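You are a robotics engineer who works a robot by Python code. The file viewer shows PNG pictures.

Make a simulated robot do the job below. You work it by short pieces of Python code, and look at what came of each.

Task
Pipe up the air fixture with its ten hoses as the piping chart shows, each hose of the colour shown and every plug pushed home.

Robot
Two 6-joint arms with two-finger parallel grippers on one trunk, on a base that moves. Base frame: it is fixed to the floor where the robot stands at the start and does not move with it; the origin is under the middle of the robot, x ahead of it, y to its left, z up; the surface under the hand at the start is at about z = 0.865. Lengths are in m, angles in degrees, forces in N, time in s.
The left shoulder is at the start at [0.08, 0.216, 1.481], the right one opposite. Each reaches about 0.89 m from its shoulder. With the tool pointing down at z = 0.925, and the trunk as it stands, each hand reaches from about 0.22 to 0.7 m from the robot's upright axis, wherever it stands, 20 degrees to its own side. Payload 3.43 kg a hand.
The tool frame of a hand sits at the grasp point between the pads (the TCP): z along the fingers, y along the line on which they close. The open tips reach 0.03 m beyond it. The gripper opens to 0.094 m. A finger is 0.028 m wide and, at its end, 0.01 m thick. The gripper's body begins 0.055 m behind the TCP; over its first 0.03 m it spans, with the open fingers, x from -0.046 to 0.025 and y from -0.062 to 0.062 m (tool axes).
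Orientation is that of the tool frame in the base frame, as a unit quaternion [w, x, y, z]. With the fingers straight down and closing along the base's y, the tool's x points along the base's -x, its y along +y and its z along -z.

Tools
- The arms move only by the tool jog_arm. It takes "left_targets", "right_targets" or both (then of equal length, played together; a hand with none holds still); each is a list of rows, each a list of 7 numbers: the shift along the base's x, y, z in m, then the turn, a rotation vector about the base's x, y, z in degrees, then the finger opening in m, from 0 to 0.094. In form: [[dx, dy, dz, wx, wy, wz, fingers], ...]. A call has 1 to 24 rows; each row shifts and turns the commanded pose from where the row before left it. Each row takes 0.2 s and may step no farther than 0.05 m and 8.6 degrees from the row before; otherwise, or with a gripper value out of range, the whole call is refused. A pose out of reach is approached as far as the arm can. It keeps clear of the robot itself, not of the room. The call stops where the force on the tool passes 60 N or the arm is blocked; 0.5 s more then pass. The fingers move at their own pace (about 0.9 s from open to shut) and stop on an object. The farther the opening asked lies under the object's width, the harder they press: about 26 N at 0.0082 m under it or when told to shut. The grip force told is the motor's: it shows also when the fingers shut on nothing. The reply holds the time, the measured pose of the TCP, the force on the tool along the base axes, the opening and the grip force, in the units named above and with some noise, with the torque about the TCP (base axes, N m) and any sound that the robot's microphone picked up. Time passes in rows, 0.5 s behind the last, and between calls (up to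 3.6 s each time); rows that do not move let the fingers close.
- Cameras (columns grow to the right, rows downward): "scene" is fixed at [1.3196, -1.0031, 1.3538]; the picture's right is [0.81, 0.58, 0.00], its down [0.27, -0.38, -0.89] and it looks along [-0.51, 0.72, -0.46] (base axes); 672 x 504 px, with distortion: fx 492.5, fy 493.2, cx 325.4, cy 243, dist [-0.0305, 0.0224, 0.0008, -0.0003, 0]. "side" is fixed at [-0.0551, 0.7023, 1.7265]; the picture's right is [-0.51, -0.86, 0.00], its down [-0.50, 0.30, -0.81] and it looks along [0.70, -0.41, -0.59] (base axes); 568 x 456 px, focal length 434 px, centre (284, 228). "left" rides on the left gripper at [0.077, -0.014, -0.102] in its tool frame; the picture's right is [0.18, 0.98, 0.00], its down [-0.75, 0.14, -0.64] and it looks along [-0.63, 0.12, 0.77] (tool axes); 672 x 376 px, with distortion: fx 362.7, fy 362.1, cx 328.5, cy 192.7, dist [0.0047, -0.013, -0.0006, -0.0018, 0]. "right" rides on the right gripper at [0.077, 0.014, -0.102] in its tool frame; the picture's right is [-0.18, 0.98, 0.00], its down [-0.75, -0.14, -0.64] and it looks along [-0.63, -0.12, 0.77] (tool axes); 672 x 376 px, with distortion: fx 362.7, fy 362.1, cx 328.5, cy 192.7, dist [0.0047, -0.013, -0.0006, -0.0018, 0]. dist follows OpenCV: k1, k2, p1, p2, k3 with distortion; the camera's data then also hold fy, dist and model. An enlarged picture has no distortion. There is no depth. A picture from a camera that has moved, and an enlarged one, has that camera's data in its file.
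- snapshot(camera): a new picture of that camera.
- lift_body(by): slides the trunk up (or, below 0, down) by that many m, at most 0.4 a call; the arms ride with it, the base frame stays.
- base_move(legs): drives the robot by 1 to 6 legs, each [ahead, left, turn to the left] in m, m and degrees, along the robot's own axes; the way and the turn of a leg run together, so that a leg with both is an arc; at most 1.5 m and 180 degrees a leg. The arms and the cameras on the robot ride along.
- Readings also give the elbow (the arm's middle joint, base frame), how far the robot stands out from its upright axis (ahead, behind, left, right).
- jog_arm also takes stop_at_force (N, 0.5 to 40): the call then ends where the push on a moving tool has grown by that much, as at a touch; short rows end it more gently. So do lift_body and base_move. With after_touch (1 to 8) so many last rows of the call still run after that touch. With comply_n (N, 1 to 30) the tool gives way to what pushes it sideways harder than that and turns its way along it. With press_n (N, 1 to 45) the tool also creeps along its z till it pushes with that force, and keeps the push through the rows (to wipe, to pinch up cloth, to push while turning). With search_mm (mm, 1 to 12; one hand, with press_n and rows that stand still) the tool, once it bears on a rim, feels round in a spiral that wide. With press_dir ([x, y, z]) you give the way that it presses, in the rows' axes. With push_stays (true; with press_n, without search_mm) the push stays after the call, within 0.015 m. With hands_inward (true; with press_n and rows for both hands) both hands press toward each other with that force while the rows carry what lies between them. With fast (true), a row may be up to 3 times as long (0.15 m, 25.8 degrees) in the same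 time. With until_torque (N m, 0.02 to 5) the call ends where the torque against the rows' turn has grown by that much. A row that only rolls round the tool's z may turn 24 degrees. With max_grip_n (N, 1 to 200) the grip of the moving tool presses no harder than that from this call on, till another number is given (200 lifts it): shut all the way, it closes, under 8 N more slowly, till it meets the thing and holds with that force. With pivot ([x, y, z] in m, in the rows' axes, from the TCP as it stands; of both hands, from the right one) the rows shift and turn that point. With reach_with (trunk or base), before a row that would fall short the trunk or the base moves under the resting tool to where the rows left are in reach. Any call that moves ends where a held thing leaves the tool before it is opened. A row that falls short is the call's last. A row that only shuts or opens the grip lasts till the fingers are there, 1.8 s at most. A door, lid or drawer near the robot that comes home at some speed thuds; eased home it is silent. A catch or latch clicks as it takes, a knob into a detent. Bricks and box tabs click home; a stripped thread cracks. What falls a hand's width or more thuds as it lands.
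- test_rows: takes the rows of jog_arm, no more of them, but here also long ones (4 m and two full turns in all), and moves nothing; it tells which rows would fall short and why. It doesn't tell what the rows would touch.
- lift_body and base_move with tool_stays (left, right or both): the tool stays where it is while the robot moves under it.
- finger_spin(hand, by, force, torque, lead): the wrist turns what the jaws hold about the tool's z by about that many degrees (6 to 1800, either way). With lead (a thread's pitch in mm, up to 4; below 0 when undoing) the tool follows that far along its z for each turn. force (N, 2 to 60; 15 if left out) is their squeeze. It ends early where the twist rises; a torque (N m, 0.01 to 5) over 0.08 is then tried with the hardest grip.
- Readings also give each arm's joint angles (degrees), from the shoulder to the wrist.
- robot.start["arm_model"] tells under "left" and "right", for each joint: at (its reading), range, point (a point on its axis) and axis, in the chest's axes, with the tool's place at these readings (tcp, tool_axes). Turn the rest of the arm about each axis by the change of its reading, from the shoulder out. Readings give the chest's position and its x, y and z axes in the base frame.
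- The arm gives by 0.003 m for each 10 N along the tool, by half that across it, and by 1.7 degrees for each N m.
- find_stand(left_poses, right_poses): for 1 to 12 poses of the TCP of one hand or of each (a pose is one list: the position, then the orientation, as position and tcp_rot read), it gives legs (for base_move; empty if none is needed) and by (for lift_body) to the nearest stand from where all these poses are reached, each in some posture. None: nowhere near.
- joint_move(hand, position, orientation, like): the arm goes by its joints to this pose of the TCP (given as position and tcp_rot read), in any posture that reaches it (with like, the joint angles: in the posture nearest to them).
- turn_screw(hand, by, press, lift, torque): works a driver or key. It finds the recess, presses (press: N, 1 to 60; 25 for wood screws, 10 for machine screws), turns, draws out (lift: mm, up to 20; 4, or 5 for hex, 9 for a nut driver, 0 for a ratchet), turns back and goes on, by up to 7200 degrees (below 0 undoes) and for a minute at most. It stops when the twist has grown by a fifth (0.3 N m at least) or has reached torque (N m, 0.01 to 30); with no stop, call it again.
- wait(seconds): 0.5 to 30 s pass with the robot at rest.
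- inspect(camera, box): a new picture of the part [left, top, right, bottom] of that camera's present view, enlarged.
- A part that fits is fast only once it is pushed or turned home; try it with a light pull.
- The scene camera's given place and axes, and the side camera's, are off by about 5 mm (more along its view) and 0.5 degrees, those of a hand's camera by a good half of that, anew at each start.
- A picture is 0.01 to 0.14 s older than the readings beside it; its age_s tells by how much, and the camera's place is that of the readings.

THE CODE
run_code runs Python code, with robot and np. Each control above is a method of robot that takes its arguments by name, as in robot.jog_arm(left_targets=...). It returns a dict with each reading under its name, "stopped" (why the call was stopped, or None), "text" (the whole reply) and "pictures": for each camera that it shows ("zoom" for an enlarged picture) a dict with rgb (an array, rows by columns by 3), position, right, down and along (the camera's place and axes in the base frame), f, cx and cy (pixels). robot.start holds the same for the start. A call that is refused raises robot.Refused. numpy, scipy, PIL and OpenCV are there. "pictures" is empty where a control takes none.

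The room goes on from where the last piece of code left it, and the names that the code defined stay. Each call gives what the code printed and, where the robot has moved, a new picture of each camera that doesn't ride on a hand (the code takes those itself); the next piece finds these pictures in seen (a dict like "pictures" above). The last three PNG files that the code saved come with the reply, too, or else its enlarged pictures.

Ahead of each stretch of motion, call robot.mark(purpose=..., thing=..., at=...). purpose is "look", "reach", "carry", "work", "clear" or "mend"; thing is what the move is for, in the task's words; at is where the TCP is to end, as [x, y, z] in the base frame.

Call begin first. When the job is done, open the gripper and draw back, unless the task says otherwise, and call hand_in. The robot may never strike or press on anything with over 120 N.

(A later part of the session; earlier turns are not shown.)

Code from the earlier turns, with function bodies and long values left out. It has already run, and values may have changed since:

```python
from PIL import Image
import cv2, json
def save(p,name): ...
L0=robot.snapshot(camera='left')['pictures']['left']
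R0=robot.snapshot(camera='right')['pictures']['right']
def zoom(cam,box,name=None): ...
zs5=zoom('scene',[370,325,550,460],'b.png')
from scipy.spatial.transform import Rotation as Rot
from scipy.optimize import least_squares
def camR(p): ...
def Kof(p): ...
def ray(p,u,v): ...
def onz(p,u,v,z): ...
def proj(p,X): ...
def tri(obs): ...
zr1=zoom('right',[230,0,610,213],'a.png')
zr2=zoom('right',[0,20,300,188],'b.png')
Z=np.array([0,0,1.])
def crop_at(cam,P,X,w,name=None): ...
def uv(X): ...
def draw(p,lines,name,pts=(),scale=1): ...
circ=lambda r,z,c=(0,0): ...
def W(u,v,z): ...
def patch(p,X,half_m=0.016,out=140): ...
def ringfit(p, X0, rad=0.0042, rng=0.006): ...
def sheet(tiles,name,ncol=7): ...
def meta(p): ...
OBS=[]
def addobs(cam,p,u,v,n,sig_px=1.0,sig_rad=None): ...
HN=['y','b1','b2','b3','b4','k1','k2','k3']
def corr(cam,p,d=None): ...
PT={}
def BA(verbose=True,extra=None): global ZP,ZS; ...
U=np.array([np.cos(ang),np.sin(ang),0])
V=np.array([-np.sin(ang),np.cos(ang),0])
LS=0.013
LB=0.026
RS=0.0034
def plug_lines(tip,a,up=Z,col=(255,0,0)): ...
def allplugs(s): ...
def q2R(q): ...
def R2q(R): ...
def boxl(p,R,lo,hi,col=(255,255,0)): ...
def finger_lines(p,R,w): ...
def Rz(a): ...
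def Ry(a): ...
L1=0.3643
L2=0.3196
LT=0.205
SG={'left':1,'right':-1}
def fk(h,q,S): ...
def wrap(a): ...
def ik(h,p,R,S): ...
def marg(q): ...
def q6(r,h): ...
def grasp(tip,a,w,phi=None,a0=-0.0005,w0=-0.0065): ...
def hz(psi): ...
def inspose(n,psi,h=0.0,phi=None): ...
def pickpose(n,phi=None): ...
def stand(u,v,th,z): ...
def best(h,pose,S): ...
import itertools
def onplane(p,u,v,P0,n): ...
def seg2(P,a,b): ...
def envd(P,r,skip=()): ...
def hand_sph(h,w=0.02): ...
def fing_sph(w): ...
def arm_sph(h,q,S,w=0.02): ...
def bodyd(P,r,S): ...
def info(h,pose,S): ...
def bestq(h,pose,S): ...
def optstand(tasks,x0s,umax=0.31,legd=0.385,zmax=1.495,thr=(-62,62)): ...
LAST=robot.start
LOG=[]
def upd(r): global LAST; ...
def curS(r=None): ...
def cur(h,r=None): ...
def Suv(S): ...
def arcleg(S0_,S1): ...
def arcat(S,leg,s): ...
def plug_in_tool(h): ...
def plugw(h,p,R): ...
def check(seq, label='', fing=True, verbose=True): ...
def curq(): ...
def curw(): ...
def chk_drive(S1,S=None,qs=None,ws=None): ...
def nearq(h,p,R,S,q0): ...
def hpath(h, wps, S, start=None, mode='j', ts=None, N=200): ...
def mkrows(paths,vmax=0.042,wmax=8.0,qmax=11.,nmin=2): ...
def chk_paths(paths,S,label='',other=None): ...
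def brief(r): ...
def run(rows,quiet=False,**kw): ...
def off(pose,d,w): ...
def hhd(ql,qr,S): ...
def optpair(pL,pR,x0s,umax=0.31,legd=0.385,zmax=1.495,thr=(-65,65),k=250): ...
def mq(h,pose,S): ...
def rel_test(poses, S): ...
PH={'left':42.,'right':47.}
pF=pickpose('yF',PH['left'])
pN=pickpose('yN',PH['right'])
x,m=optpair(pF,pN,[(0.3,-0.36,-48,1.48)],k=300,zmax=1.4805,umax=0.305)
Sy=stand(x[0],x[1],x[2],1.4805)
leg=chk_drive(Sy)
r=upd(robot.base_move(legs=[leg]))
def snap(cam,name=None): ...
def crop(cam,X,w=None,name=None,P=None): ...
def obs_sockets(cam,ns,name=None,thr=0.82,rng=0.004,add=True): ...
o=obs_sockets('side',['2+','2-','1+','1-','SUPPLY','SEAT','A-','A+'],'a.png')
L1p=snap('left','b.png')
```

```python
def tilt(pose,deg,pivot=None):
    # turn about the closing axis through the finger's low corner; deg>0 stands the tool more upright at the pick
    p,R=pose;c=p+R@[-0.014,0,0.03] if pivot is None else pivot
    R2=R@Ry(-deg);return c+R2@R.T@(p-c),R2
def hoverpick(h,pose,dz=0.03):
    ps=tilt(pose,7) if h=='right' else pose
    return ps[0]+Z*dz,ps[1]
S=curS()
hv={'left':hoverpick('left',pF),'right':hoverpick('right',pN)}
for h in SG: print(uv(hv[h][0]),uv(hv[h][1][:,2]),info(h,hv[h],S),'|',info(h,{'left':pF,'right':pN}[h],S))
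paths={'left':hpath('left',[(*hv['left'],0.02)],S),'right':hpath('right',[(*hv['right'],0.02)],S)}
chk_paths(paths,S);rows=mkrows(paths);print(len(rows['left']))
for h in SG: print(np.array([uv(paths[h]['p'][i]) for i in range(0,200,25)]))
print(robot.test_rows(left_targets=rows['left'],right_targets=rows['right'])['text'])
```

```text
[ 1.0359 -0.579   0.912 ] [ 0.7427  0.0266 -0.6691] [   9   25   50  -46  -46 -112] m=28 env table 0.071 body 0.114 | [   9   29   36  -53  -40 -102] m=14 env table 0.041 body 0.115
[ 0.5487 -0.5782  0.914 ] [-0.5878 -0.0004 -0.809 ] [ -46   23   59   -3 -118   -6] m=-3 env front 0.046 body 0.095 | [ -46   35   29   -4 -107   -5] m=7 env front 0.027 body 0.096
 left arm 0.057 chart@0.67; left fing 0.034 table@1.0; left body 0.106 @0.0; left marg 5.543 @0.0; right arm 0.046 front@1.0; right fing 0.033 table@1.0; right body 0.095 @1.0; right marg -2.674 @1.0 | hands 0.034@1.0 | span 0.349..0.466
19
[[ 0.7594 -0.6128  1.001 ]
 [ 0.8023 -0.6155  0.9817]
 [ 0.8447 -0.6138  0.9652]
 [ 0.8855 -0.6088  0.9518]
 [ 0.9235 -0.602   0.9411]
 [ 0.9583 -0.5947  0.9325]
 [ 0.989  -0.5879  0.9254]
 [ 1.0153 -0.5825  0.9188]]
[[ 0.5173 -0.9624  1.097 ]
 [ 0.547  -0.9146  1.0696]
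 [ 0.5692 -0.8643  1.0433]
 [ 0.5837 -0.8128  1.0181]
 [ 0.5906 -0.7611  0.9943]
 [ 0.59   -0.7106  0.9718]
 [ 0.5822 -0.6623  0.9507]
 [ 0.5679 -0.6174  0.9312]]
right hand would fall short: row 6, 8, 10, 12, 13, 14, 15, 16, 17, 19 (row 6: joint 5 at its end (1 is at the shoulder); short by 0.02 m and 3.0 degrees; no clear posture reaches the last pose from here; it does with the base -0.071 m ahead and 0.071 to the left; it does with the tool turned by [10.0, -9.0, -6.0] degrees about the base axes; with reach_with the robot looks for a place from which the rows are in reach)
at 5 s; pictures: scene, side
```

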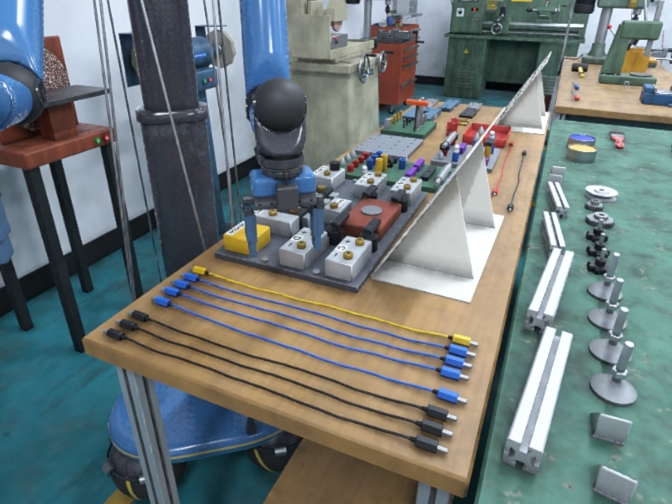

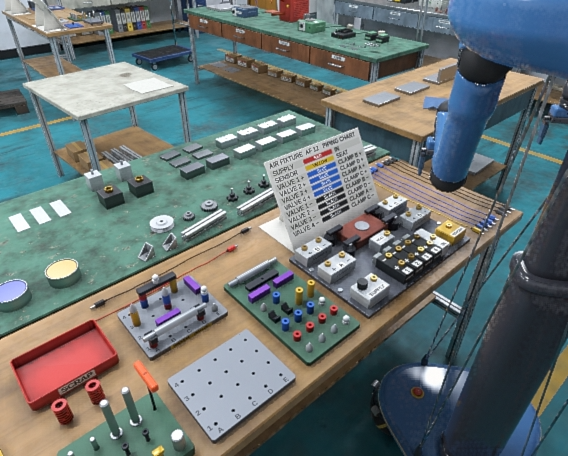

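```python
def hoverpick(h,pose):
    p,R=pose
    return (p-R[:,2]*0.038,R) if h=='right' else (p+Z*0.03,R)
hv={'left':hoverpick('left',pF),'right':hoverpick('right',pN)}
for h in SG: print(info(h,hv[h],S))
paths={h:hpath(h,[(*hv[h],0.02)],S) for h in SG}
chk_paths(paths,S);rows=mkrows(paths)
t=robot.test_rows(left_targets=rows['left'],right_targets=rows['right'])['text'];print(t)
if t.startswith('every'):
    robot.mark(purpose='reach',thing='yellow hose',at=[float(a) for a in pN[0]])
    r=run(rows)
    for h in SG: print(h,'err',uv(cur(h)[0]-hv[h][0]),np.degrees(Rot.from_matrix(cur(h)[1]@hv[h][1].T).as_rotvec()))
    Lp=snap('left','a.png');Rp=snap('right','b.png')
```

```text
[   9   25   50  -46  -46 -112] m=28 env table 0.071 body 0.114
[ -46   39   27   -3 -109   -5] m=5 env front 0.039 body 0.096
 left arm 0.057 chart@0.67; left fing 0.034 table@1.0; left body 0.106 @0.0; left marg 5.543 @0.0; right arm 0.039 front@1.0; right fing 0.031 table@1.0; right body 0.096 @1.0; right marg 0.482 @0.0 | hands 0.002@1.0 | span 0.333..0.440
every row is in reach
  t 9.1 stopped None 
   left: uv [ 1.0354 -0.5807  0.9118] F [0.7, 0.4, 0.5] w 0.0203 g 0.1 q [   9   25   50  -46  -46 -112] 
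   right: uv [ 0.5802 -0.5804  0.9094] F [-0.3, -0.3, -0.3] w 0.0201 g 0.0 q [ -46   39   28   -4 -109   -5] 
   stand [  0.3051  -0.337  -50.9621   1.4811]
   > left joints allow a turn about the tool's z of: [60.0, -280.0]
   > right joints allow a turn about the tool's z of: [170.0, -160.0]
left err [-0.0005 -0.0018 -0.0002] [ 0.2661 -0.0473 -0.0915]
right err [ 0.0016 -0.0023 -0.0014] [-0.0155  0.0241 -0.1474]
at 9 s; pictures: scene, side, a.png, b.png
```

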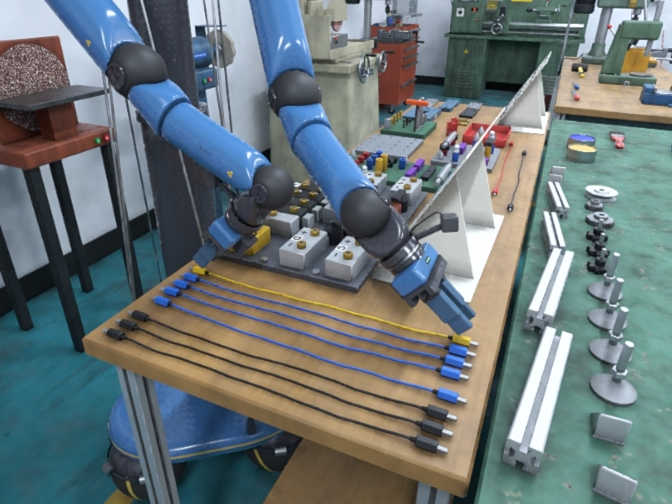

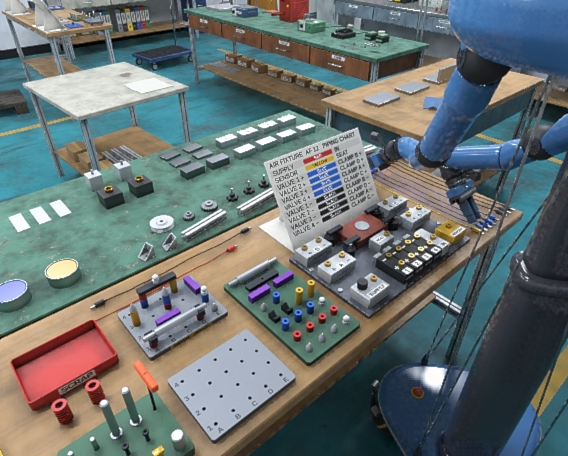

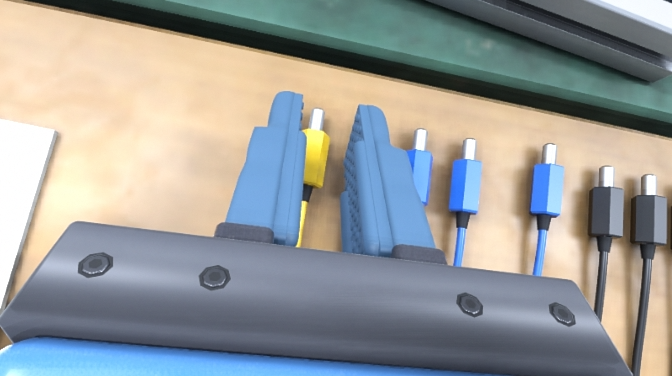

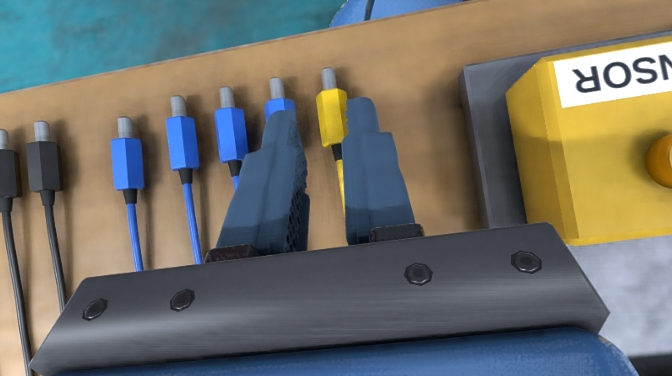

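```python
CAMP={'left':np.array([0.077,-0.014,-0.102]),'right':np.array([0.077,0.014,-0.102])}
def toolcam(h,p):
    return None
# camera mount (nominal) in the tool frame, from all readings so far
def mount_from(h,p,r):
    P,R=cur(h,r);return R.T@(p['position']-P),R.T@camR(p)
for h,lst in(('left',[(L0,robot.start),(L1p,LOG[0]),(Lp,LAST)]),('right',[(R0,robot.start),(Rp,LAST)])):
    for p,r_ in lst:
        a,b=mount_from(h,p,r_);print(h,a,Rot.from_matrix(b).as_rotvec(degrees=True))
zl=zoom('left',[230,60,454,186]);zr=zoom('right',[200,50,424,176])
draw(corr('left',zl),allplugs('F')+finger_lines(*cur('left'),0.02),'a.png',scale=1.5)
draw(corr('right',zr),allplugs('N')+finger_lines(*cur('right'),0.02),'b.png',scale=1.5)
zs=crop('scene',cur('left')[0]+[0.02,0,-0.02],112)
draw(corr('scene',zs),allplugs('F')+finger_lines(*cur('left'),0.02),'c.png',scale=1.5)
```

```text
left [ 0.075  -0.0153 -0.1007] [-33.2208 -27.4923  75.8171]
left [ 0.0778 -0.014  -0.1001] [-33.0324 -27.5244  76.1155]
left [ 0.0763 -0.0158 -0.0998] [-33.2609 -27.5779  75.8769]
right [ 0.0796  0.0133 -0.1025] [-28.9982 -34.9824  96.0501]
right [ 0.0804  0.0149 -0.1023] [-28.9173 -34.9449  96.07  ]
at 9 s; pictures: a.png, b.png, c.png
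```

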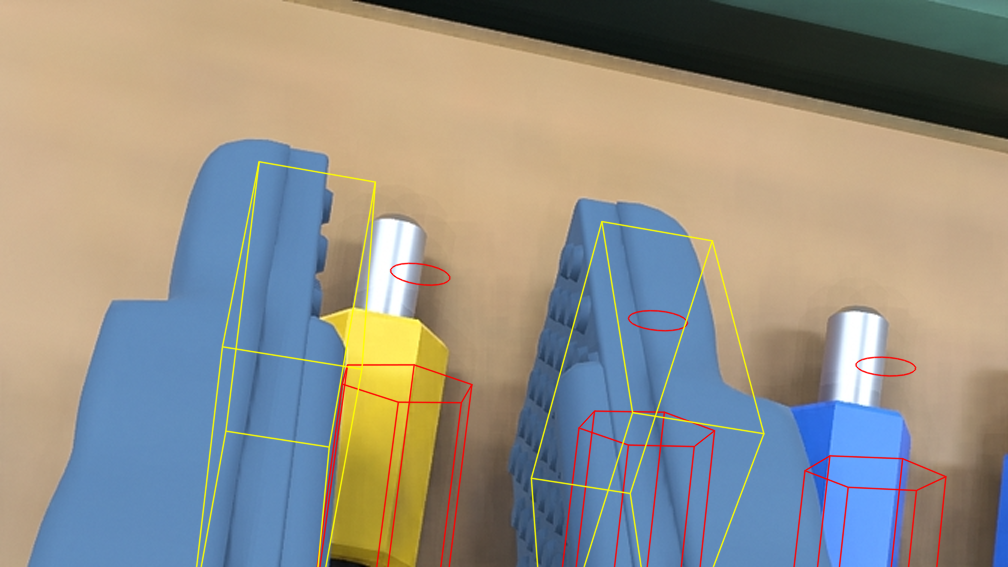

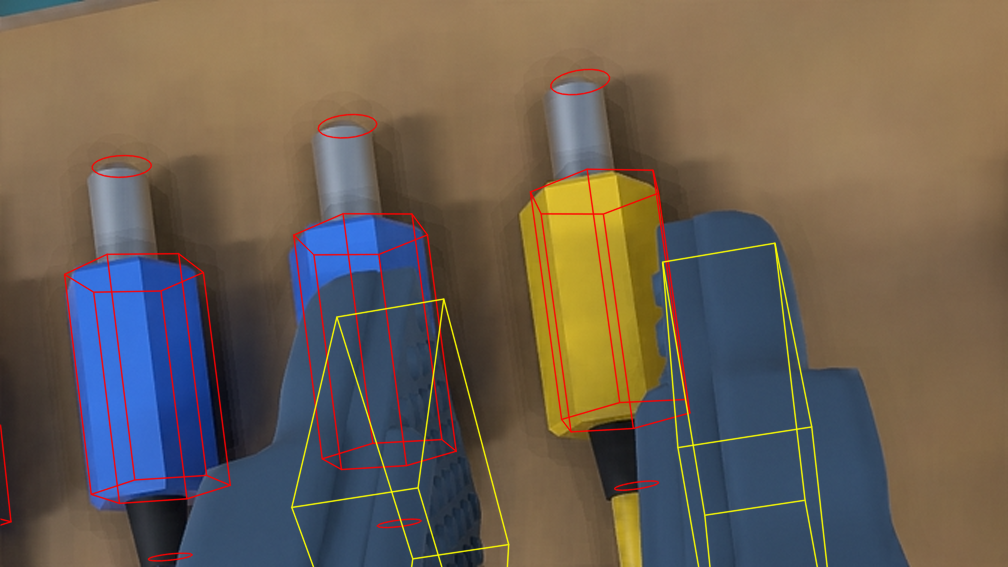

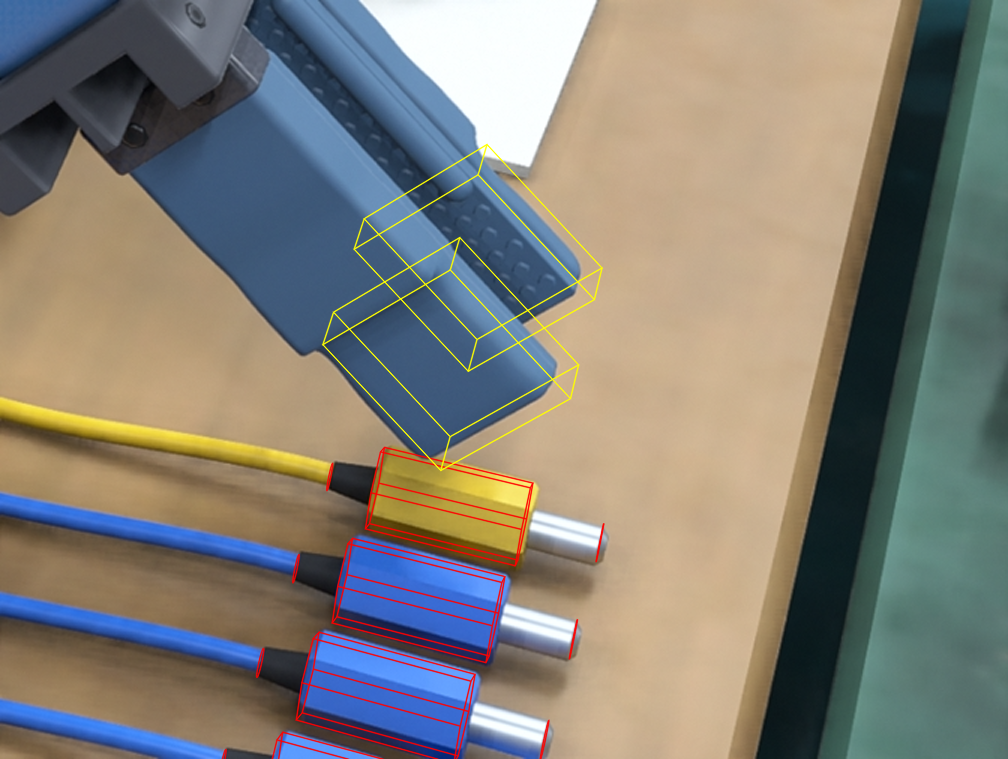

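```python
from scipy.ndimage import gaussian_filter, map_coordinates
RH=0.008;CHF=0.0007
def plug_edges(tip,a,w,C,parts='sbr'):
    # visible edge samples: 3D points, 3D tangents
    a=a/np.linalg.norm(a);w=w-a*(w@a);w/=np.linalg.norm(w);s=np.cross(w,a);P=[];T=[]
    c=C-(tip-a*0.02);cp=c-a*(c@a);cp/=np.linalg.norm(cp);n=np.cross(a,cp);front=(c@a)>0
    ca=abs(c@a)/np.linalg.norm(c);hid=(RH-RS)*ca/np.sqrt(1-ca*ca)
    if 's' in parts:
        for sg in(-1,1):
            for t in np.linspace(0.002,LS-0.001-(0 if front else hid),7): P.append(tip-a*t+n*sg*RS);T.append(a)
        for k in np.radians(np.linspace(-50,50,7)):
            d=(-cp if front else cp)*np.cos(k)+n*np.sin(k)
            o1=tip+d*(RS-0.001);o2=tip-a*0.001+d*RS
            P.append(o1 if ca<0.7 else o2);T.append(np.cross(a,d))
    k=np.radians(np.arange(7)*60);hx=np.outer(np.cos(k),w)+np.outer(np.sin(k),s)
    vis=[((hx[i]+hx[i+1])/np.sqrt(3))@(C-(tip-a*0.026+(hx[i]+hx[i+1])/2*RH))>0.05*np.linalg.norm(c) for i in range(6)]
    if 'b' in parts:
        for i in range(6):
            if vis[i] or vis[i-1]:
                for t in np.linspace(LS+0.002,LS+LB-0.002,8): P.append(tip-a*t+hx[i]*RH);T.append(a)
            if vis[i]:
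                e=LS+LB if front else LS
                for f in(0.2,0.4,0.6,0.8): P.append(tip-a*e+(hx[i]*(1-f)+hx[i+1]*f)*(RH-CHF*0.8));T.append(hx[i+1]-hx[i])
                e=LS+CHF*.5 if front else LS+LB-CHF*.5
                for f in(0.25,0.5,0.75): P.append(tip-a*e+(hx[i]*(1-f)+hx[i+1]*f)*(RH-CHF*.5));T.append(hx[i+1]-hx[i])
    return np.array(P),np.array(T)
def prep(p,sig=1.0):
    im=np.asarray(p['rgb']).astype(np.float32);im=np.sqrt(im+4)*16
    return [gaussian_filter(im[...,i],sig) for i in range(3)]
def edge_match(p,ims,P,T,rng,mask=None):
    q=proj(p,P);t=proj(p,P+T/np.linalg.norm(T,axis=1)[:,None]*0.0005)-q;t/=np.linalg.norm(t,axis=1)[:,None];n=np.c_[-t[:,1],t[:,0]]
    H,Wd=ims[0].shape;k=np.arange(-rng-1,rng+1.01,0.5);G=0
    for im in ims:
        v=0
        for dt in(-2,0,2): v=v+map_coordinates(im,[q[:,1,None]+n[:,1,None]*k+t[:,1,None]*dt,q[:,0,None]+n[:,0,None]*k+t[:,0,None]*dt],order=1,mode='nearest')/3
        G=G+(v[:,4:]-v[:,:-4])**2
    G=np.sqrt(G);k=k[2:-2];ok=(q[:,0]>3)&(q[:,0]<Wd-4)&(q[:,1]>3)&(q[:,1]<H-4)
    if mask is not None: ok&=~mask(P)
    return q,n,k,G,ok
def fit_plug(views,posef,x0,steps,parts='sb',rng_m=0.0012,prior=None):
    # views: list of (corrected picture, mask function); posef(x)->tip,a,w ; coarse grid over steps, then edge least squares
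    IM=[prep(p) for p,_ in views];x=np.array(x0,float)
    def score(x):
        tip,a,w=posef(x);s=0;m=0
        for (p,mk),ims in zip(views,IM):
            P,T=plug_edges(tip,a,w,p['position'],parts);q,n,k,G,ok=edge_match(p,ims,P,T,2,mk);s+=np.minimum(G.max(1),25)[ok].sum();m+=ok.sum()
        return s/max(m,20)
    if steps:
        g=[np.array(c)+x for c in itertools.product(*steps)];x=g[int(np.argmax([score(c) for c in g]))]
    for it,fr in enumerate((1,0.6,0.4,0.3)):
        tip,a,w=posef(x);M=[];s=np.cross(w,a)
        for (p,mk),ims in zip(views,IM):
            px=p['f']/np.linalg.norm(tip-p['position']);P,T=plug_edges(tip,a,w,p['position'],parts);q,n,k,G,ok=edge_match(p,ims,P,T,max(2,int(rng_m*fr*px)),mk)
            Gw=G*np.exp(-0.5*(k/(k.max()*1.2))**2);j=Gw.argmax(1);g=G[np.arange(len(j)),j];ok&=g>5
            M.append((p,((P-tip)@np.array([a,s,w]).T)[ok],(q+n*k[j,None])[ok],n[ok],np.minimum(g[ok],20)/20,px))
        def f(y):
            tip,a,w=posef(y);B=np.array([a,np.cross(w,a),w]);r=[np.sum((proj(p,tip+L@B)-qq)*n,1)*g/max(1,px*0.00015) for p,L,qq,n,g,px in M if len(L)]
            if prior is not None: r.append((y-np.array(x0))/np.array(prior))
            return np.concatenate(r)
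        so=least_squares(f,x,loss='cauchy',f_scale=1.0,x_scale=1e-3);x=so.x
    return x,score(x)
def flatpose(t0,a0):
    def f(x): return t0+np.array([x[0],x[1],0]),Rz(x[2]*1000)@a0,Z
    return f
def hand_mask(h,pose,w,C):
    p,R=pose;c=R.T@(C-p)
    B=[([-.016,w/2-.001,-.0],[.018,w/2+.0125,.032]),([-.018,w/2-.002,-.06],[.019,w/2+.018,.003]),([-.05,-.062,-.11],[.029,.062,-.052])]
    B+=[([l[0],-u[1],l[2]],[u[0],-l[1],u[2]]) for l,u in B[:2]]
    def m(P):
        Q=(P-p)@R;d=c-Q;o=np.zeros(len(P),bool)
        for lo,hi in B:
            t1=(np.array(lo)-Q)/d;t2=(np.array(hi)-Q)/d;tn=np.minimum(t1,t2).max(1);tf=np.maximum(t1,t2).min(1);o|=(tn<tf)&(tf>0.015)&(tn<1)
        return o
    return m
def flat0(n): a=PT[n+'t']-PT[n+'r'];a[2]=0;t=PT[n+'t'].copy();t[2]=ZP;return t,a/np.linalg.norm(a)
def tile(p,tip,a,w,half=0.035,out=240,txt='',mask=None):
    t,c,s=patch(p,tip-a*0.022,half,out);P,T=plug_edges(tip,a,w,p['position']);ok=~mask(P) if mask else np.ones(len(P),bool)
    for q in (proj(p,P[ok])-c)*s+out/2 if ok.any() else []: cv2.circle(t,(int(q[0]*4),int(q[1]*4)),4,(255,0,0),-1,cv2.LINE_AA,2)
    cv2.putText(t,txt,(2,12),0,0.45,(0,255,0),1);return t
G=np.arange(-3,3.1,1)*0.001;FITS={}
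for h,s_,ls,g0,nm in(('left','F',['y','b2','b3','b4','k1','k2'],0.005*U+0.002*V,'a.png'),('right','N',['y','b2','b3','b4','k1'],0*U,'b.png')):
    P=snap(h);tiles=[]
    for hn in ls:
        t0,a0=flat0(hn+s_);p=crop(h,t0+g0-a0*0.02,210,P=P);pc=corr(h,p);mk=hand_mask(h,cur(h),0.02,pc['position'])
        x,sc=fit_plug([(pc,mk)],flatpose(t0+g0,a0),[0,0,0],[G,G,[0]]);tip,a,w=flatpose(t0+g0,a0)(x)
        print(h,hn,np.round(uv(tip-t0)*1000,1),round(x[2]*1000,1),round(sc,1));tiles.append(tile(pc,tip,a,w,0.028,330,hn,mk));FITS[h,hn+s_]=(p,proj(pc,tip)[0],proj(pc,tip-a*0.047)[0])
    sheet(tiles,nm,3)
zf1=zoom('left',[268,80,388,147]);zf2=zoom('right',[262,85,382,152]);Image.fromarray(np.vstack([zf1['rgb'],zf2['rgb']]).astype(np.uint8)).save('c.png')
```

```text
left y [4.9 3.5 0. ] -0.1 23.0
left b2 [5.  4.9 0. ] 1.1 13.9
left b3 [5.5 3.8 0. ] -2.0 16.0
left b4 [6.1 3.4 0. ] -0.4 17.3
left k1 [6.3 3.5 0. ] 0.4 19.5
left k2 [6.4 3.  0. ] -1.0 17.5
right y [ 0.7 -0.9  0. ] -1.3 18.0
right b2 [ 0.5 -0.8  0. ] 0.9 18.1
right b3 [ 0.8 -0.7  0. ] -1.5 13.2
right b4 [ 0.4 -1.   0. ] -2.2 13.2
right k1 [ 0.5 -1.1  0. ] -0.5 13.6
at 9 s; pictures: a.png, b.png, c.png
```

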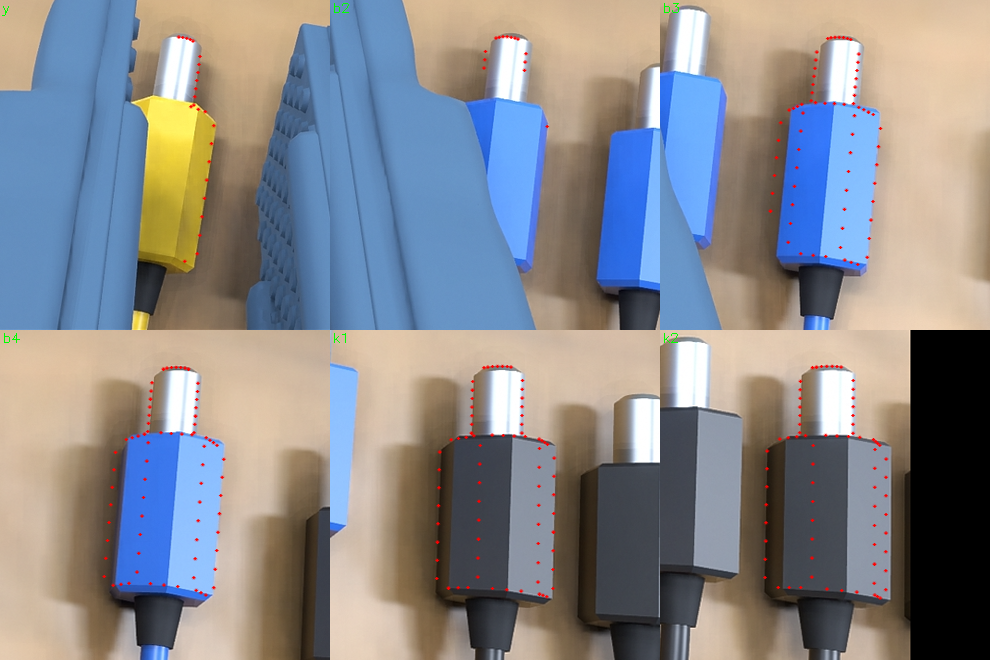

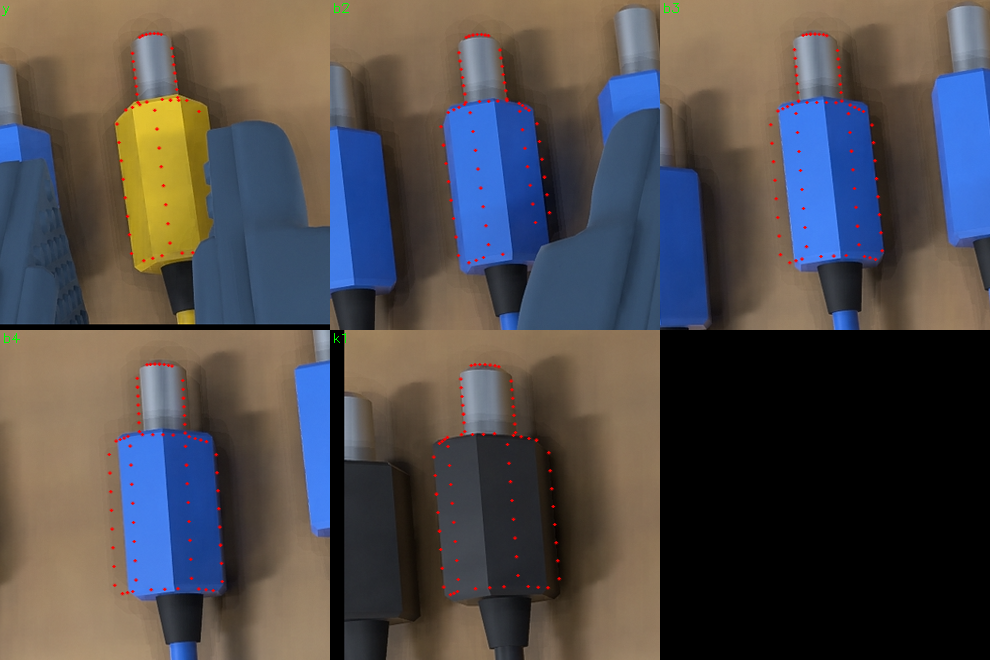

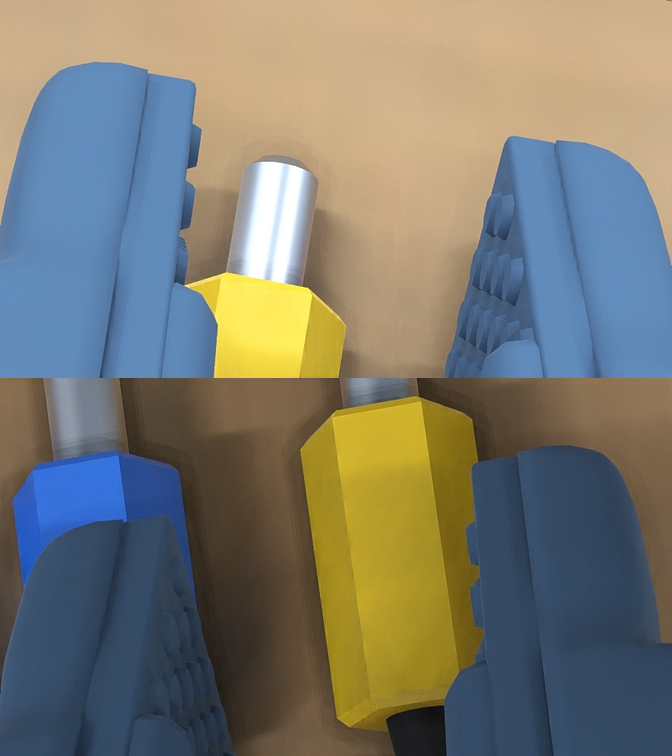

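```python
def flatpose(t0,a0):
    def f(x):
        a=Rz(x[2]*1000)@a0;return t0+np.array([x[0],x[1],0]),a,np.cross(Z,a)
    return f
VW={}
for h,s_,ls,g0 in(('left','F',['y','b3','b4','k1','k2'],0.0055*U+0.0035*V),('right','N',['y','b2','b3','b4','k1'],0*U)):
    for hn in ls: VW[h,hn+s_]=(FITS[h,hn+s_][0],g0)
def fitall(show=False):
    tot=0;tl={'left':[],'right':[]}
    for (h,n),(p,g0) in VW.items():
        t0,a0=flat0(n);pc=corr(h,p);mk=hand_mask(h,cur(h),0.017,pc['position']) if n[0]!='y' else hand_mask(h,cur(h),0.024,pc['position'])
        x,sc=fit_plug([(pc,mk)],flatpose(t0+g0,a0),[0,0,0],[G[2:5],G[2:5],[0]] if show else None);tot+=sc
        tip,a,w=flatpose(t0+g0,a0)(x)
        if show:
            print(h,n,np.round(uv(tip-t0)*1000,1),round(x[2]*1000,1),round(sc,1));tl[h].append(tile(pc,tip,a,w,0.028,330,n,mk));FITS[h,n]=(p,proj(pc,tip)[0],proj(pc,tip-a*0.047)[0]);VW[h,n]=(p,tip-t0)
    if show: sheet(tl['left'],'a.png',3);sheet(tl['right'],'b.png',3)
    return tot/len(VW)
fitall(True)
for ls_,lb_,rh_,rs_ in [(.013,.026,.008,.0034),(.012,.026,.008,.0034),(.012,.027,.008,.0034),(.012,.028,.008,.0034),(.013,.027,.008,.0034),(.013,.026,.0077,.0034),(.013,.026,.0083,.0034),(.013,.026,.008,.0032),(.013,.026,.008,.0036)]:
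    LS,LB,RH,RS=ls_,lb_,rh_,rs_;print(ls_,lb_,rh_,rs_,round(fitall(),2))
LS,LB,RH,RS=.013,.026,.008,.0034
```

```text
left yF [5.1 3.5 0. ] -1.6 22.4
left b3F [5.7 3.7 0. ] -0.1 23.3
left b4F [6.1 3.3 0. ] 0.1 24.2
left k1F [6.1 3.4 0. ] -0.1 24.1
left k2F [6.4 2.9 0. ] -0.7 24.2
right yN [ 0.3 -1.   0. ] -0.0 19.9
right b2N [ 0.7 -0.7  0. ] -0.2 21.7
right b3N [ 0.8 -0.8  0. ] 0.4 21.3
right b4N [-0.2 -0.5  0. ] -0.1 21.2
right k1N [ 0.6 -1.1  0. ] -0.1 17.9
0.013 0.026 0.008 0.0034 22.01
0.012 0.026 0.008 0.0034 22.23
0.012 0.027 0.008 0.0034 22.81
0.012 0.028 0.008 0.0034 23.05
0.013 0.027 0.008 0.0034 22.83
0.013 0.026 0.0077 0.0034 21.73
0.013 0.026 0.0083 0.0034 22.1
0.013 0.026 0.008 0.0032 22.0
0.013 0.026 0.008 0.0036 21.63
at 9 s; pictures: a.png, b.png
```

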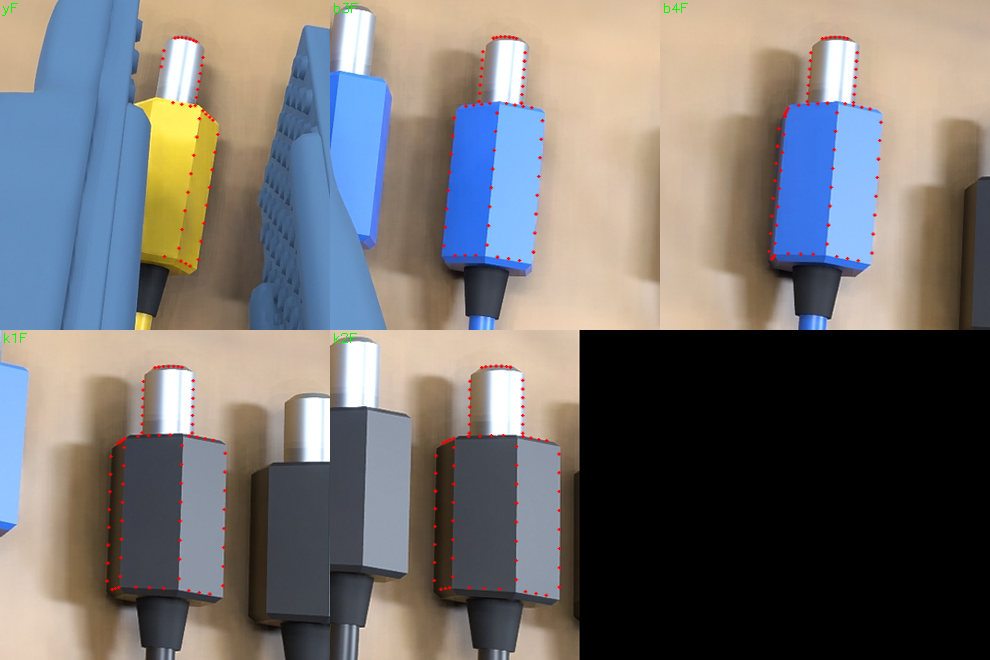

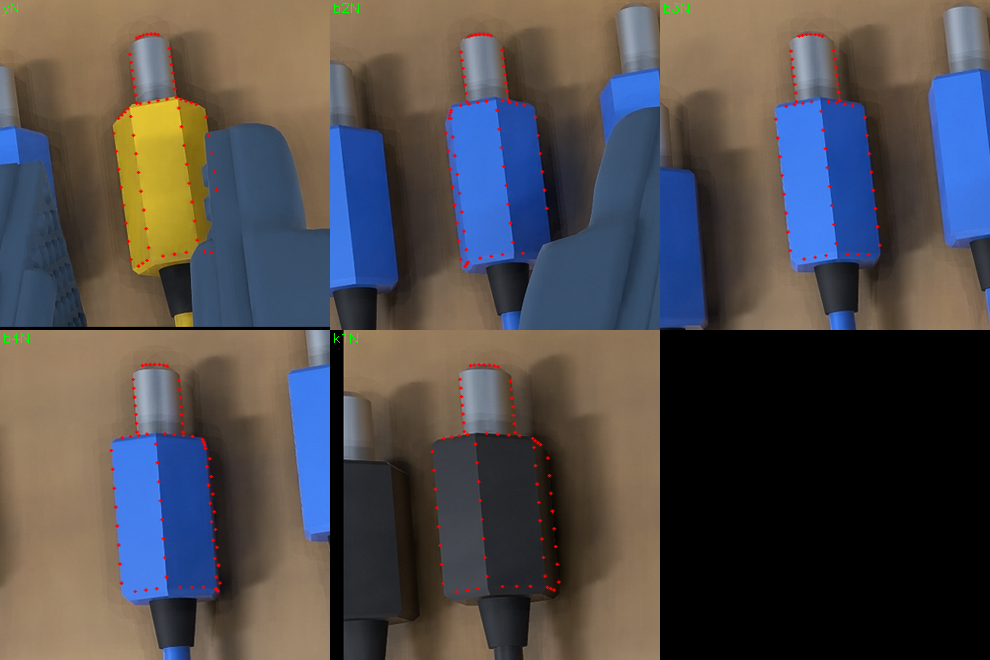

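```python
LS,LB,RH,RS,CHF=.012,.028,.008,.0034,.001
fitall(True)
for (h,n) in VW:
    p,qt,qr=FITS[h,n];addobs(h,p,*qt,n+'t',sig_rad=0.004);addobs(h,p,*qr,n+'r',sig_rad=0.004)
# sharper fits of the plugs in the fixed cameras
OBS[:]=[o for o in OBS if not(o[0] in('scene','side') and o[4][:-2] in HN and o[4][-2]=='F')]
tl=[]
for hn in HN:
    t0,a0=flat0(hn+'F');pc=corr('scene',zs5);x,sc=fit_plug([(pc,None)],flatpose(t0,a0),[0,0,0],[G[2:5],G[2:5],[0]]);tip,a,w=flatpose(t0,a0)(x)
    addobs('scene',zs5,*proj(pc,tip)[0],hn+'Ft',1.);addobs('scene',zs5,*proj(pc,tip-a*.047)[0],hn+'Fr',1.5);tl.append(tile(pc,tip,a,w,0.03,240,hn))
sheet(tl,'a.png',4)
e=BA()
print(uv(PT['SENSOR']),uv(PT['B+']),uv(PT['yNt']),uv(PT['yFt']))
MR={'left':Rot.from_rotvec([[-33.2208,-27.4923,75.8171],[-33.0324,-27.5244,76.1155],[-33.2609,-27.5779,75.8769]],degrees=True).mean().as_matrix(),
    'right':Rot.from_rotvec([[-28.9982,-34.9824,96.0501],[-28.9173,-34.9449,96.07]],degrees=True).mean().as_matrix()}
FOBS={'left':[(zf1,196,81,-1,.0202,1),(zf1,508,136,1,.0202,1),(L1p,203.5,77,-1,.0936,.25),(L1p,448,120,1,.0936,.25)],
      'right':[(zf2,168,136,-1,.0201,1),(zf2,472,84,1,.0201,1),(zr1,372,150,1,.094,.5),(zr2,462,235,-1,.094,.5)]}
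MP={}
def fit_mount():
  for h in SG:
    def f(x):
        r=[]
        for p,u_,v_,s,w,wt in FOBS[h]:
            pc=corr(h,p);Rt=camR(p)@MR[h].T;X=pc['position']+Rt@(np.array([.014,s*(w/2+x[3]),.03])-x[:3])
            r+=list((proj(pc,X)[0]-[u_,v_])/p['f']*0.146*1000*wt)
        return np.array(r+[(x[3]-0.0011)/0.002])
    so=least_squares(f,[.077,-.014*SG[h],-.102,.001],x_scale=1e-3);MP[h]=so.x[:3];print(h,so.x,np.round(so.fun,2))
fit_mount()
def tool_from_cam(h,p):
    Rt=camR(p)@MR[h].T;u_,_,vt=np.linalg.svd(Rt);Rt=u_@vt;return corr(h,p)['position']-Rt@MP[h],Rt
for h,p in(('left',zl),('right',zr)): print(h,'cam-implied minus reading (tool axes)',cur(h)[1].T@(tool_from_cam(h,p)[0]-cur(h)[0]),'uv',uv(tool_from_cam(h,p)[0]-cur(h)[0]))
draw(corr('scene',zs),finger_lines(*tool_from_cam('left',zl),0.02),'b.png',scale=1.5)
zs_=crop('scene',cur('right')[0]+[-0.02,0,-0.02],112)
draw(corr('scene',zs_),finger_lines(*tool_from_cam('right',zr),0.02),'c.png',scale=1.5)
```

```text
left yF [4.8 3.5 0. ] -1.7 23.2
left b3F [5.  3.8 0. ] 0.2 23.5
left b4F [5.6 3.3 0. ] 0.0 24.0
left k1F [5.4 3.4 0. ] -0.1 24.0
left k2F [5.6 2.9 0. ] -0.7 24.4
right yN [ 1. -1.  0.] -0.1 21.6
right b2N [ 1.  -0.7  0. ] -0.2 23.5
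right b3N [ 1.  -0.8  0. ] 0.3 23.6
right b4N [ 0.7 -0.5  0. ] -0.3 23.0
right k1N [ 1.5 -1.1  0. ] -0.1 20.6
scene [ 3.7 -0.  -2.4] [ 0.11  0.09 -0.23] rms 0.2
side [-1.2 -1.1 -0.2] [ 0.05 -0.05 -0.03] rms 0.26
left [1.2 1.7 0.9] [-0.04  0.04  0.1 ] rms 0.29
right [ 1.2 -0.1 -0.5] [ 0.05  0.09 -0.22] rms 0.23
ZS,ZP 0.9128398056110062 0.8573364511987485 worst [('side', 'b4Nt', np.float64(0.6)), ('left', 'b3Ft', np.float64(0.5)), ('side', 'k1Nr', np.float64(0.5)), ('side', 'b2Nt', np.float64(0.5)), ('right', 'b2Nt', np.float64(0.5))]
[ 0.5893 -0.4601  0.9128] [ 0.8145 -0.0268  0.9129] [ 0.5173 -0.5779  0.8574] [ 1.0787 -0.5761  0.8572]
left [ 0.0746 -0.0126 -0.1001  0.0008] [-0.05  0.03  0.04 -0.02  0.05  0.01 -0.01 -0.04 -0.13]
right [ 0.0781  0.0159 -0.1036  0.001 ] [ 0.03  0.02  0.06  0.05 -0.07 -0.01 -0.09 -0.14 -0.04]
left cam-implied minus reading (tool axes) [-0.0001 -0.0016 -0.0002] uv [-0.0002  0.0016  0.0001]
right cam-implied minus reading (tool axes) [0.0025 0.0003 0.0011] uv [-0.0026  0.0003  0.0009]
at 9 s; pictures: a.png, b.png, c.png
```

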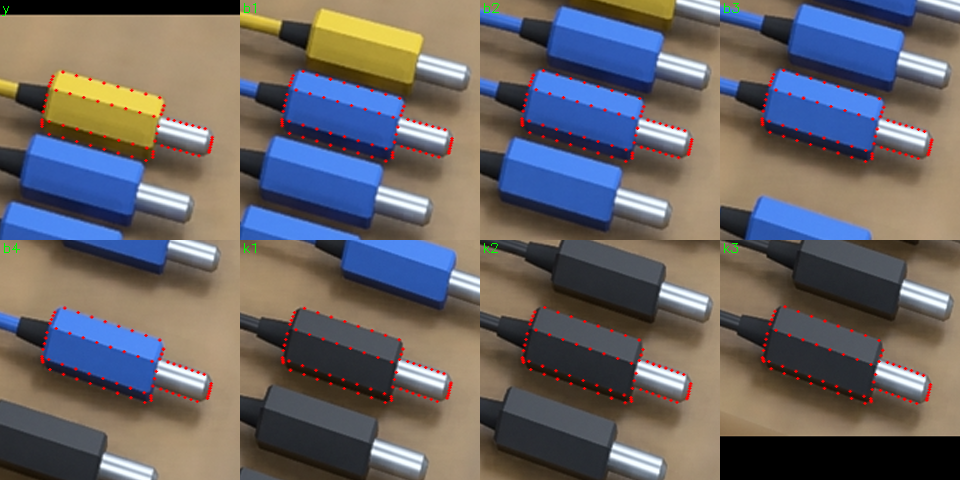

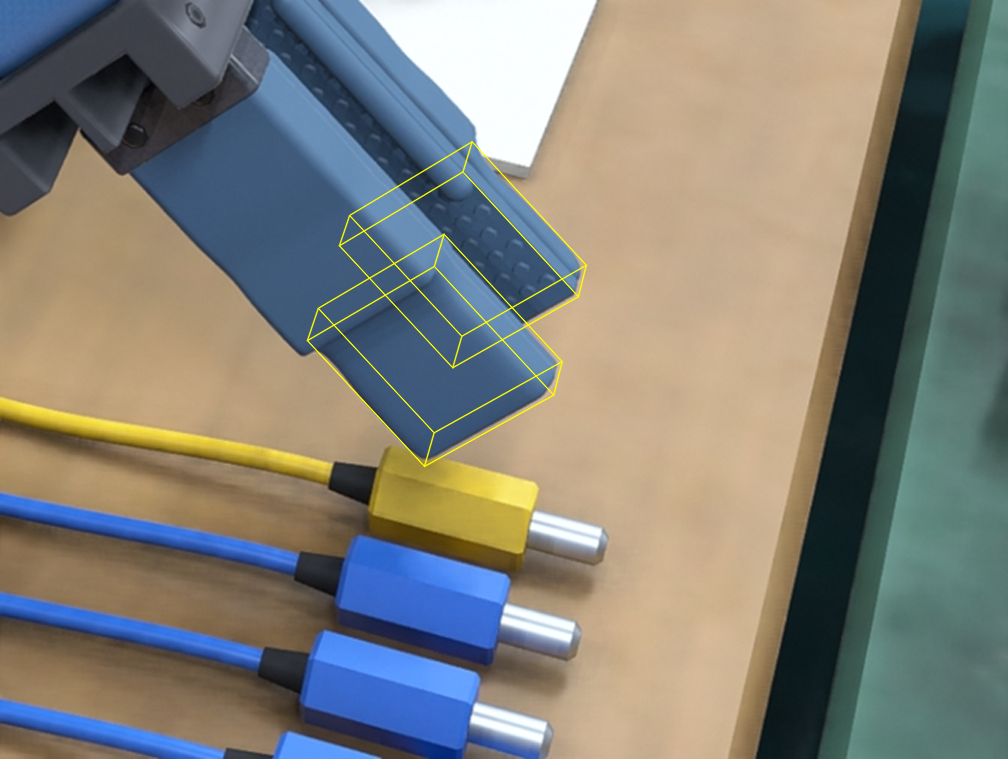

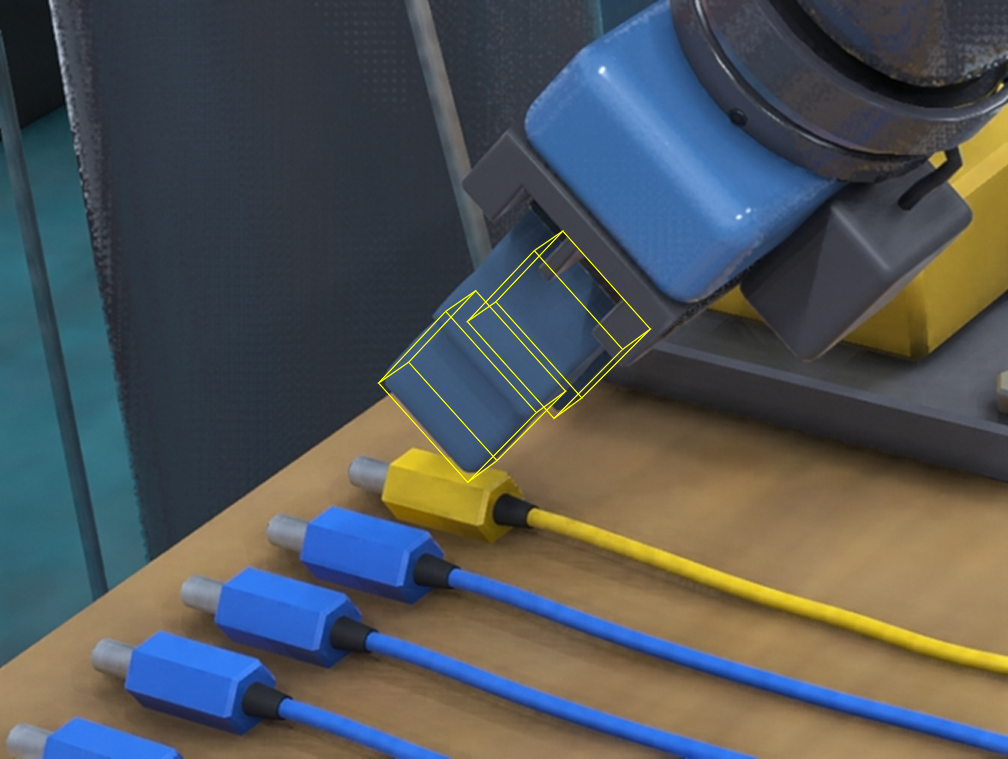

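```python
def grasp(tip,a,w,phi=None,a0=-0.001,w0=-0.007):
    f=np.radians(phi);a=np.array(a,float);a/=np.linalg.norm(a);w=np.array(w,float);w=w-a*(w@a);w/=np.linalg.norm(w)
    z=np.cos(f)*a-np.sin(f)*w;x=np.sin(f)*a+np.cos(f)*w;R=np.array([x,np.cross(z,x),z]).T
    corner=tip-a*(LS+LB/2)+a*a0+w*w0
    return corner-R@[-0.014,0,0.03],R
def cur_read(h,r=None):
    r=r or LAST;return np.array(r[h+'_position'],float),q2R(r[h+'_tcp_rot'])
_TC={}
def cur(h,r=None):
    if r is not None: return cur_read(h,r)
    key=(h,len(LOG))
    if key not in _TC: _TC[key]=tool_from_cam(h,snap(h))
    return _TC[key]
def see_flat(h,n,name=None,t0=None,a0=None,wide=False,w=0.02):
    # plug on the table, seen by the hand camera
    if t0 is None: t0,a0=flat0(n)
    p=crop(h,t0-a0*0.022,230);pc=corr(h,p);mk=hand_mask(h,cur(h),w+0.002,pc['position'])
    g=G if wide else G[1:6]*0.75
    x,sc=fit_plug([(pc,mk)],flatpose(t0,a0),[0,0,0],[g,g,[-.004,0,.004] if wide else [0]],prior=[.01,.01,.002]);tip,a,w_=flatpose(t0,a0)(x)
    print(h,n,'seen off',np.round(uv(tip-t0)*1000,1),'yaw',round(x[2]*1000,1),'score',round(sc,1))
    return tip,a,tile(pc,tip,a,w_,0.035,400,n,mk)
def descend_rows(tg,w=0.02,extra=None):
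    S=curS();paths={}
    for h,pose in tg.items():
        hp=hoverpick(h,pose);mid=(pose[0]+(hp[0]-pose[0])*0.6,pose[1],w)
        paths[h]=hpath(h,[mid,(*pose,w)],S,mode='c',ts=[0,0.42,1])
    chk_paths(paths,S,'descend');return mkrows(paths,vmax=0.009)
tg={};tl=[]
for h,n in(('left','yF'),('right','yN')):
    tip,a,t=see_flat(h,n);tl.append(t);t0,a0=flat0(n)
    tg[h]=grasp(tip+V*0.0012,a0,Z,PH[h])
sheet(tl,'a.png',2)
rows=descend_rows(tg);print(np.array(rows['left']),np.array(rows['right']))
print(robot.test_rows(left_targets=rows['left'],right_targets=rows['right'])['text'])
robot.mark(purpose='reach',thing='yellow hose',at=[float(a) for a in tg['right'][0]])
r=run(rows)
for h in SG: print(h,'err',uv(cur(h)[0]-tg[h][0]),np.degrees(Rot.from_matrix(cur(h)[1]@tg[h][1].T).as_rotvec()))
a=zoom('left',[230,40,454,166]);b=zoom('right',[200,40,424,166]);Image.fromarray(np.vstack([a['rgb'],b['rgb']]).astype(np.uint8)).save('b.png')
a=crop('scene',PT['yFt'],112);b=crop('scene',PT['yNt'],112);Image.fromarray(np.hstack([a['rgb'],b['rgb']]).astype(np.uint8)).save('c.png')
```

```text
left yF seen off [-0.2  0.2  0. ] yaw 0.3 score 23.1
right yN seen off [-0.1 -0.1  0. ] yaw -0.0 score 23.4
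descend left arm 0.039 table@1.0; left fing 0.002 table@1.0; left body 0.114 @0.0; left marg 16.463 @1.0; right arm 0.025 front@1.0; right fing 0.002 table@1.0; right body 0.095 @0.9; right marg 3.516 @0.53 | hands 0.004@0.0 | span 0.441..0.467
[[ 0.0006  0.0013 -0.0023 -0.035  -0.0051 -0.3275  0.02  ]
 [ 0.0013  0.0026 -0.0053 -0.0809 -0.0119 -0.7573  0.02  ]
 [ 0.0006  0.0012 -0.0065 -0.0826 -0.0121 -0.7724  0.02  ]
 [ 0.      0.     -0.0061  0.      0.      0.      0.02  ]
 [ 0.      0.     -0.0058  0.      0.      0.      0.02  ]
 [ 0.      0.     -0.0037  0.      0.      0.      0.02  ]
 [ 0.      0.     -0.0013  0.      0.      0.      0.02  ]] [[-0.0013  0.0006 -0.0021  0.0059 -0.0105  0.0299  0.02  ]
 [-0.0032  0.001  -0.0048  0.0136 -0.0243  0.0691  0.02  ]
 [-0.0044  0.0004 -0.0059  0.0138 -0.0248  0.0705  0.02  ]
 [-0.0048 -0.0004 -0.0057  0.      0.      0.      0.02  ]
 [-0.005  -0.001  -0.0054  0.      0.      0.      0.02  ]
 [-0.0034 -0.001  -0.0034  0.      0.      0.      0.02  ]
 [-0.0013 -0.0004 -0.0013  0.      0.      0.      0.02  ]]
every row is in reach
  t 11.0 stopped None 
   left: uv [ 1.038  -0.575   0.8801] F [-0.5, 0.6, 2.0] w 0.0203 g 0.3 q [  10   28   38  -52  -38 -105] 
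   right: uv [ 0.5555 -0.5745  0.8814] F [0.2, 0.0, 0.3] w 0.0201 g 0.1 q [ -46   37   26   -3 -105   -4] 
   stand [  0.3048  -0.3367 -50.9584   1.4807]
   > left joints allow a turn about the tool's z of: [60.0, -270.0]
   > right joints allow a turn about the tool's z of: [170.0, -160.0]
left err [-0.0008 -0.0006  0.0004] [ 0.0327 -0.2428 -0.1349]
right err [ 0.0009  0.0019 -0.0012] [-0.0349  0.0059  0.1596]
at 11 s; pictures: scene, side, a.png, b.png, c.png
```

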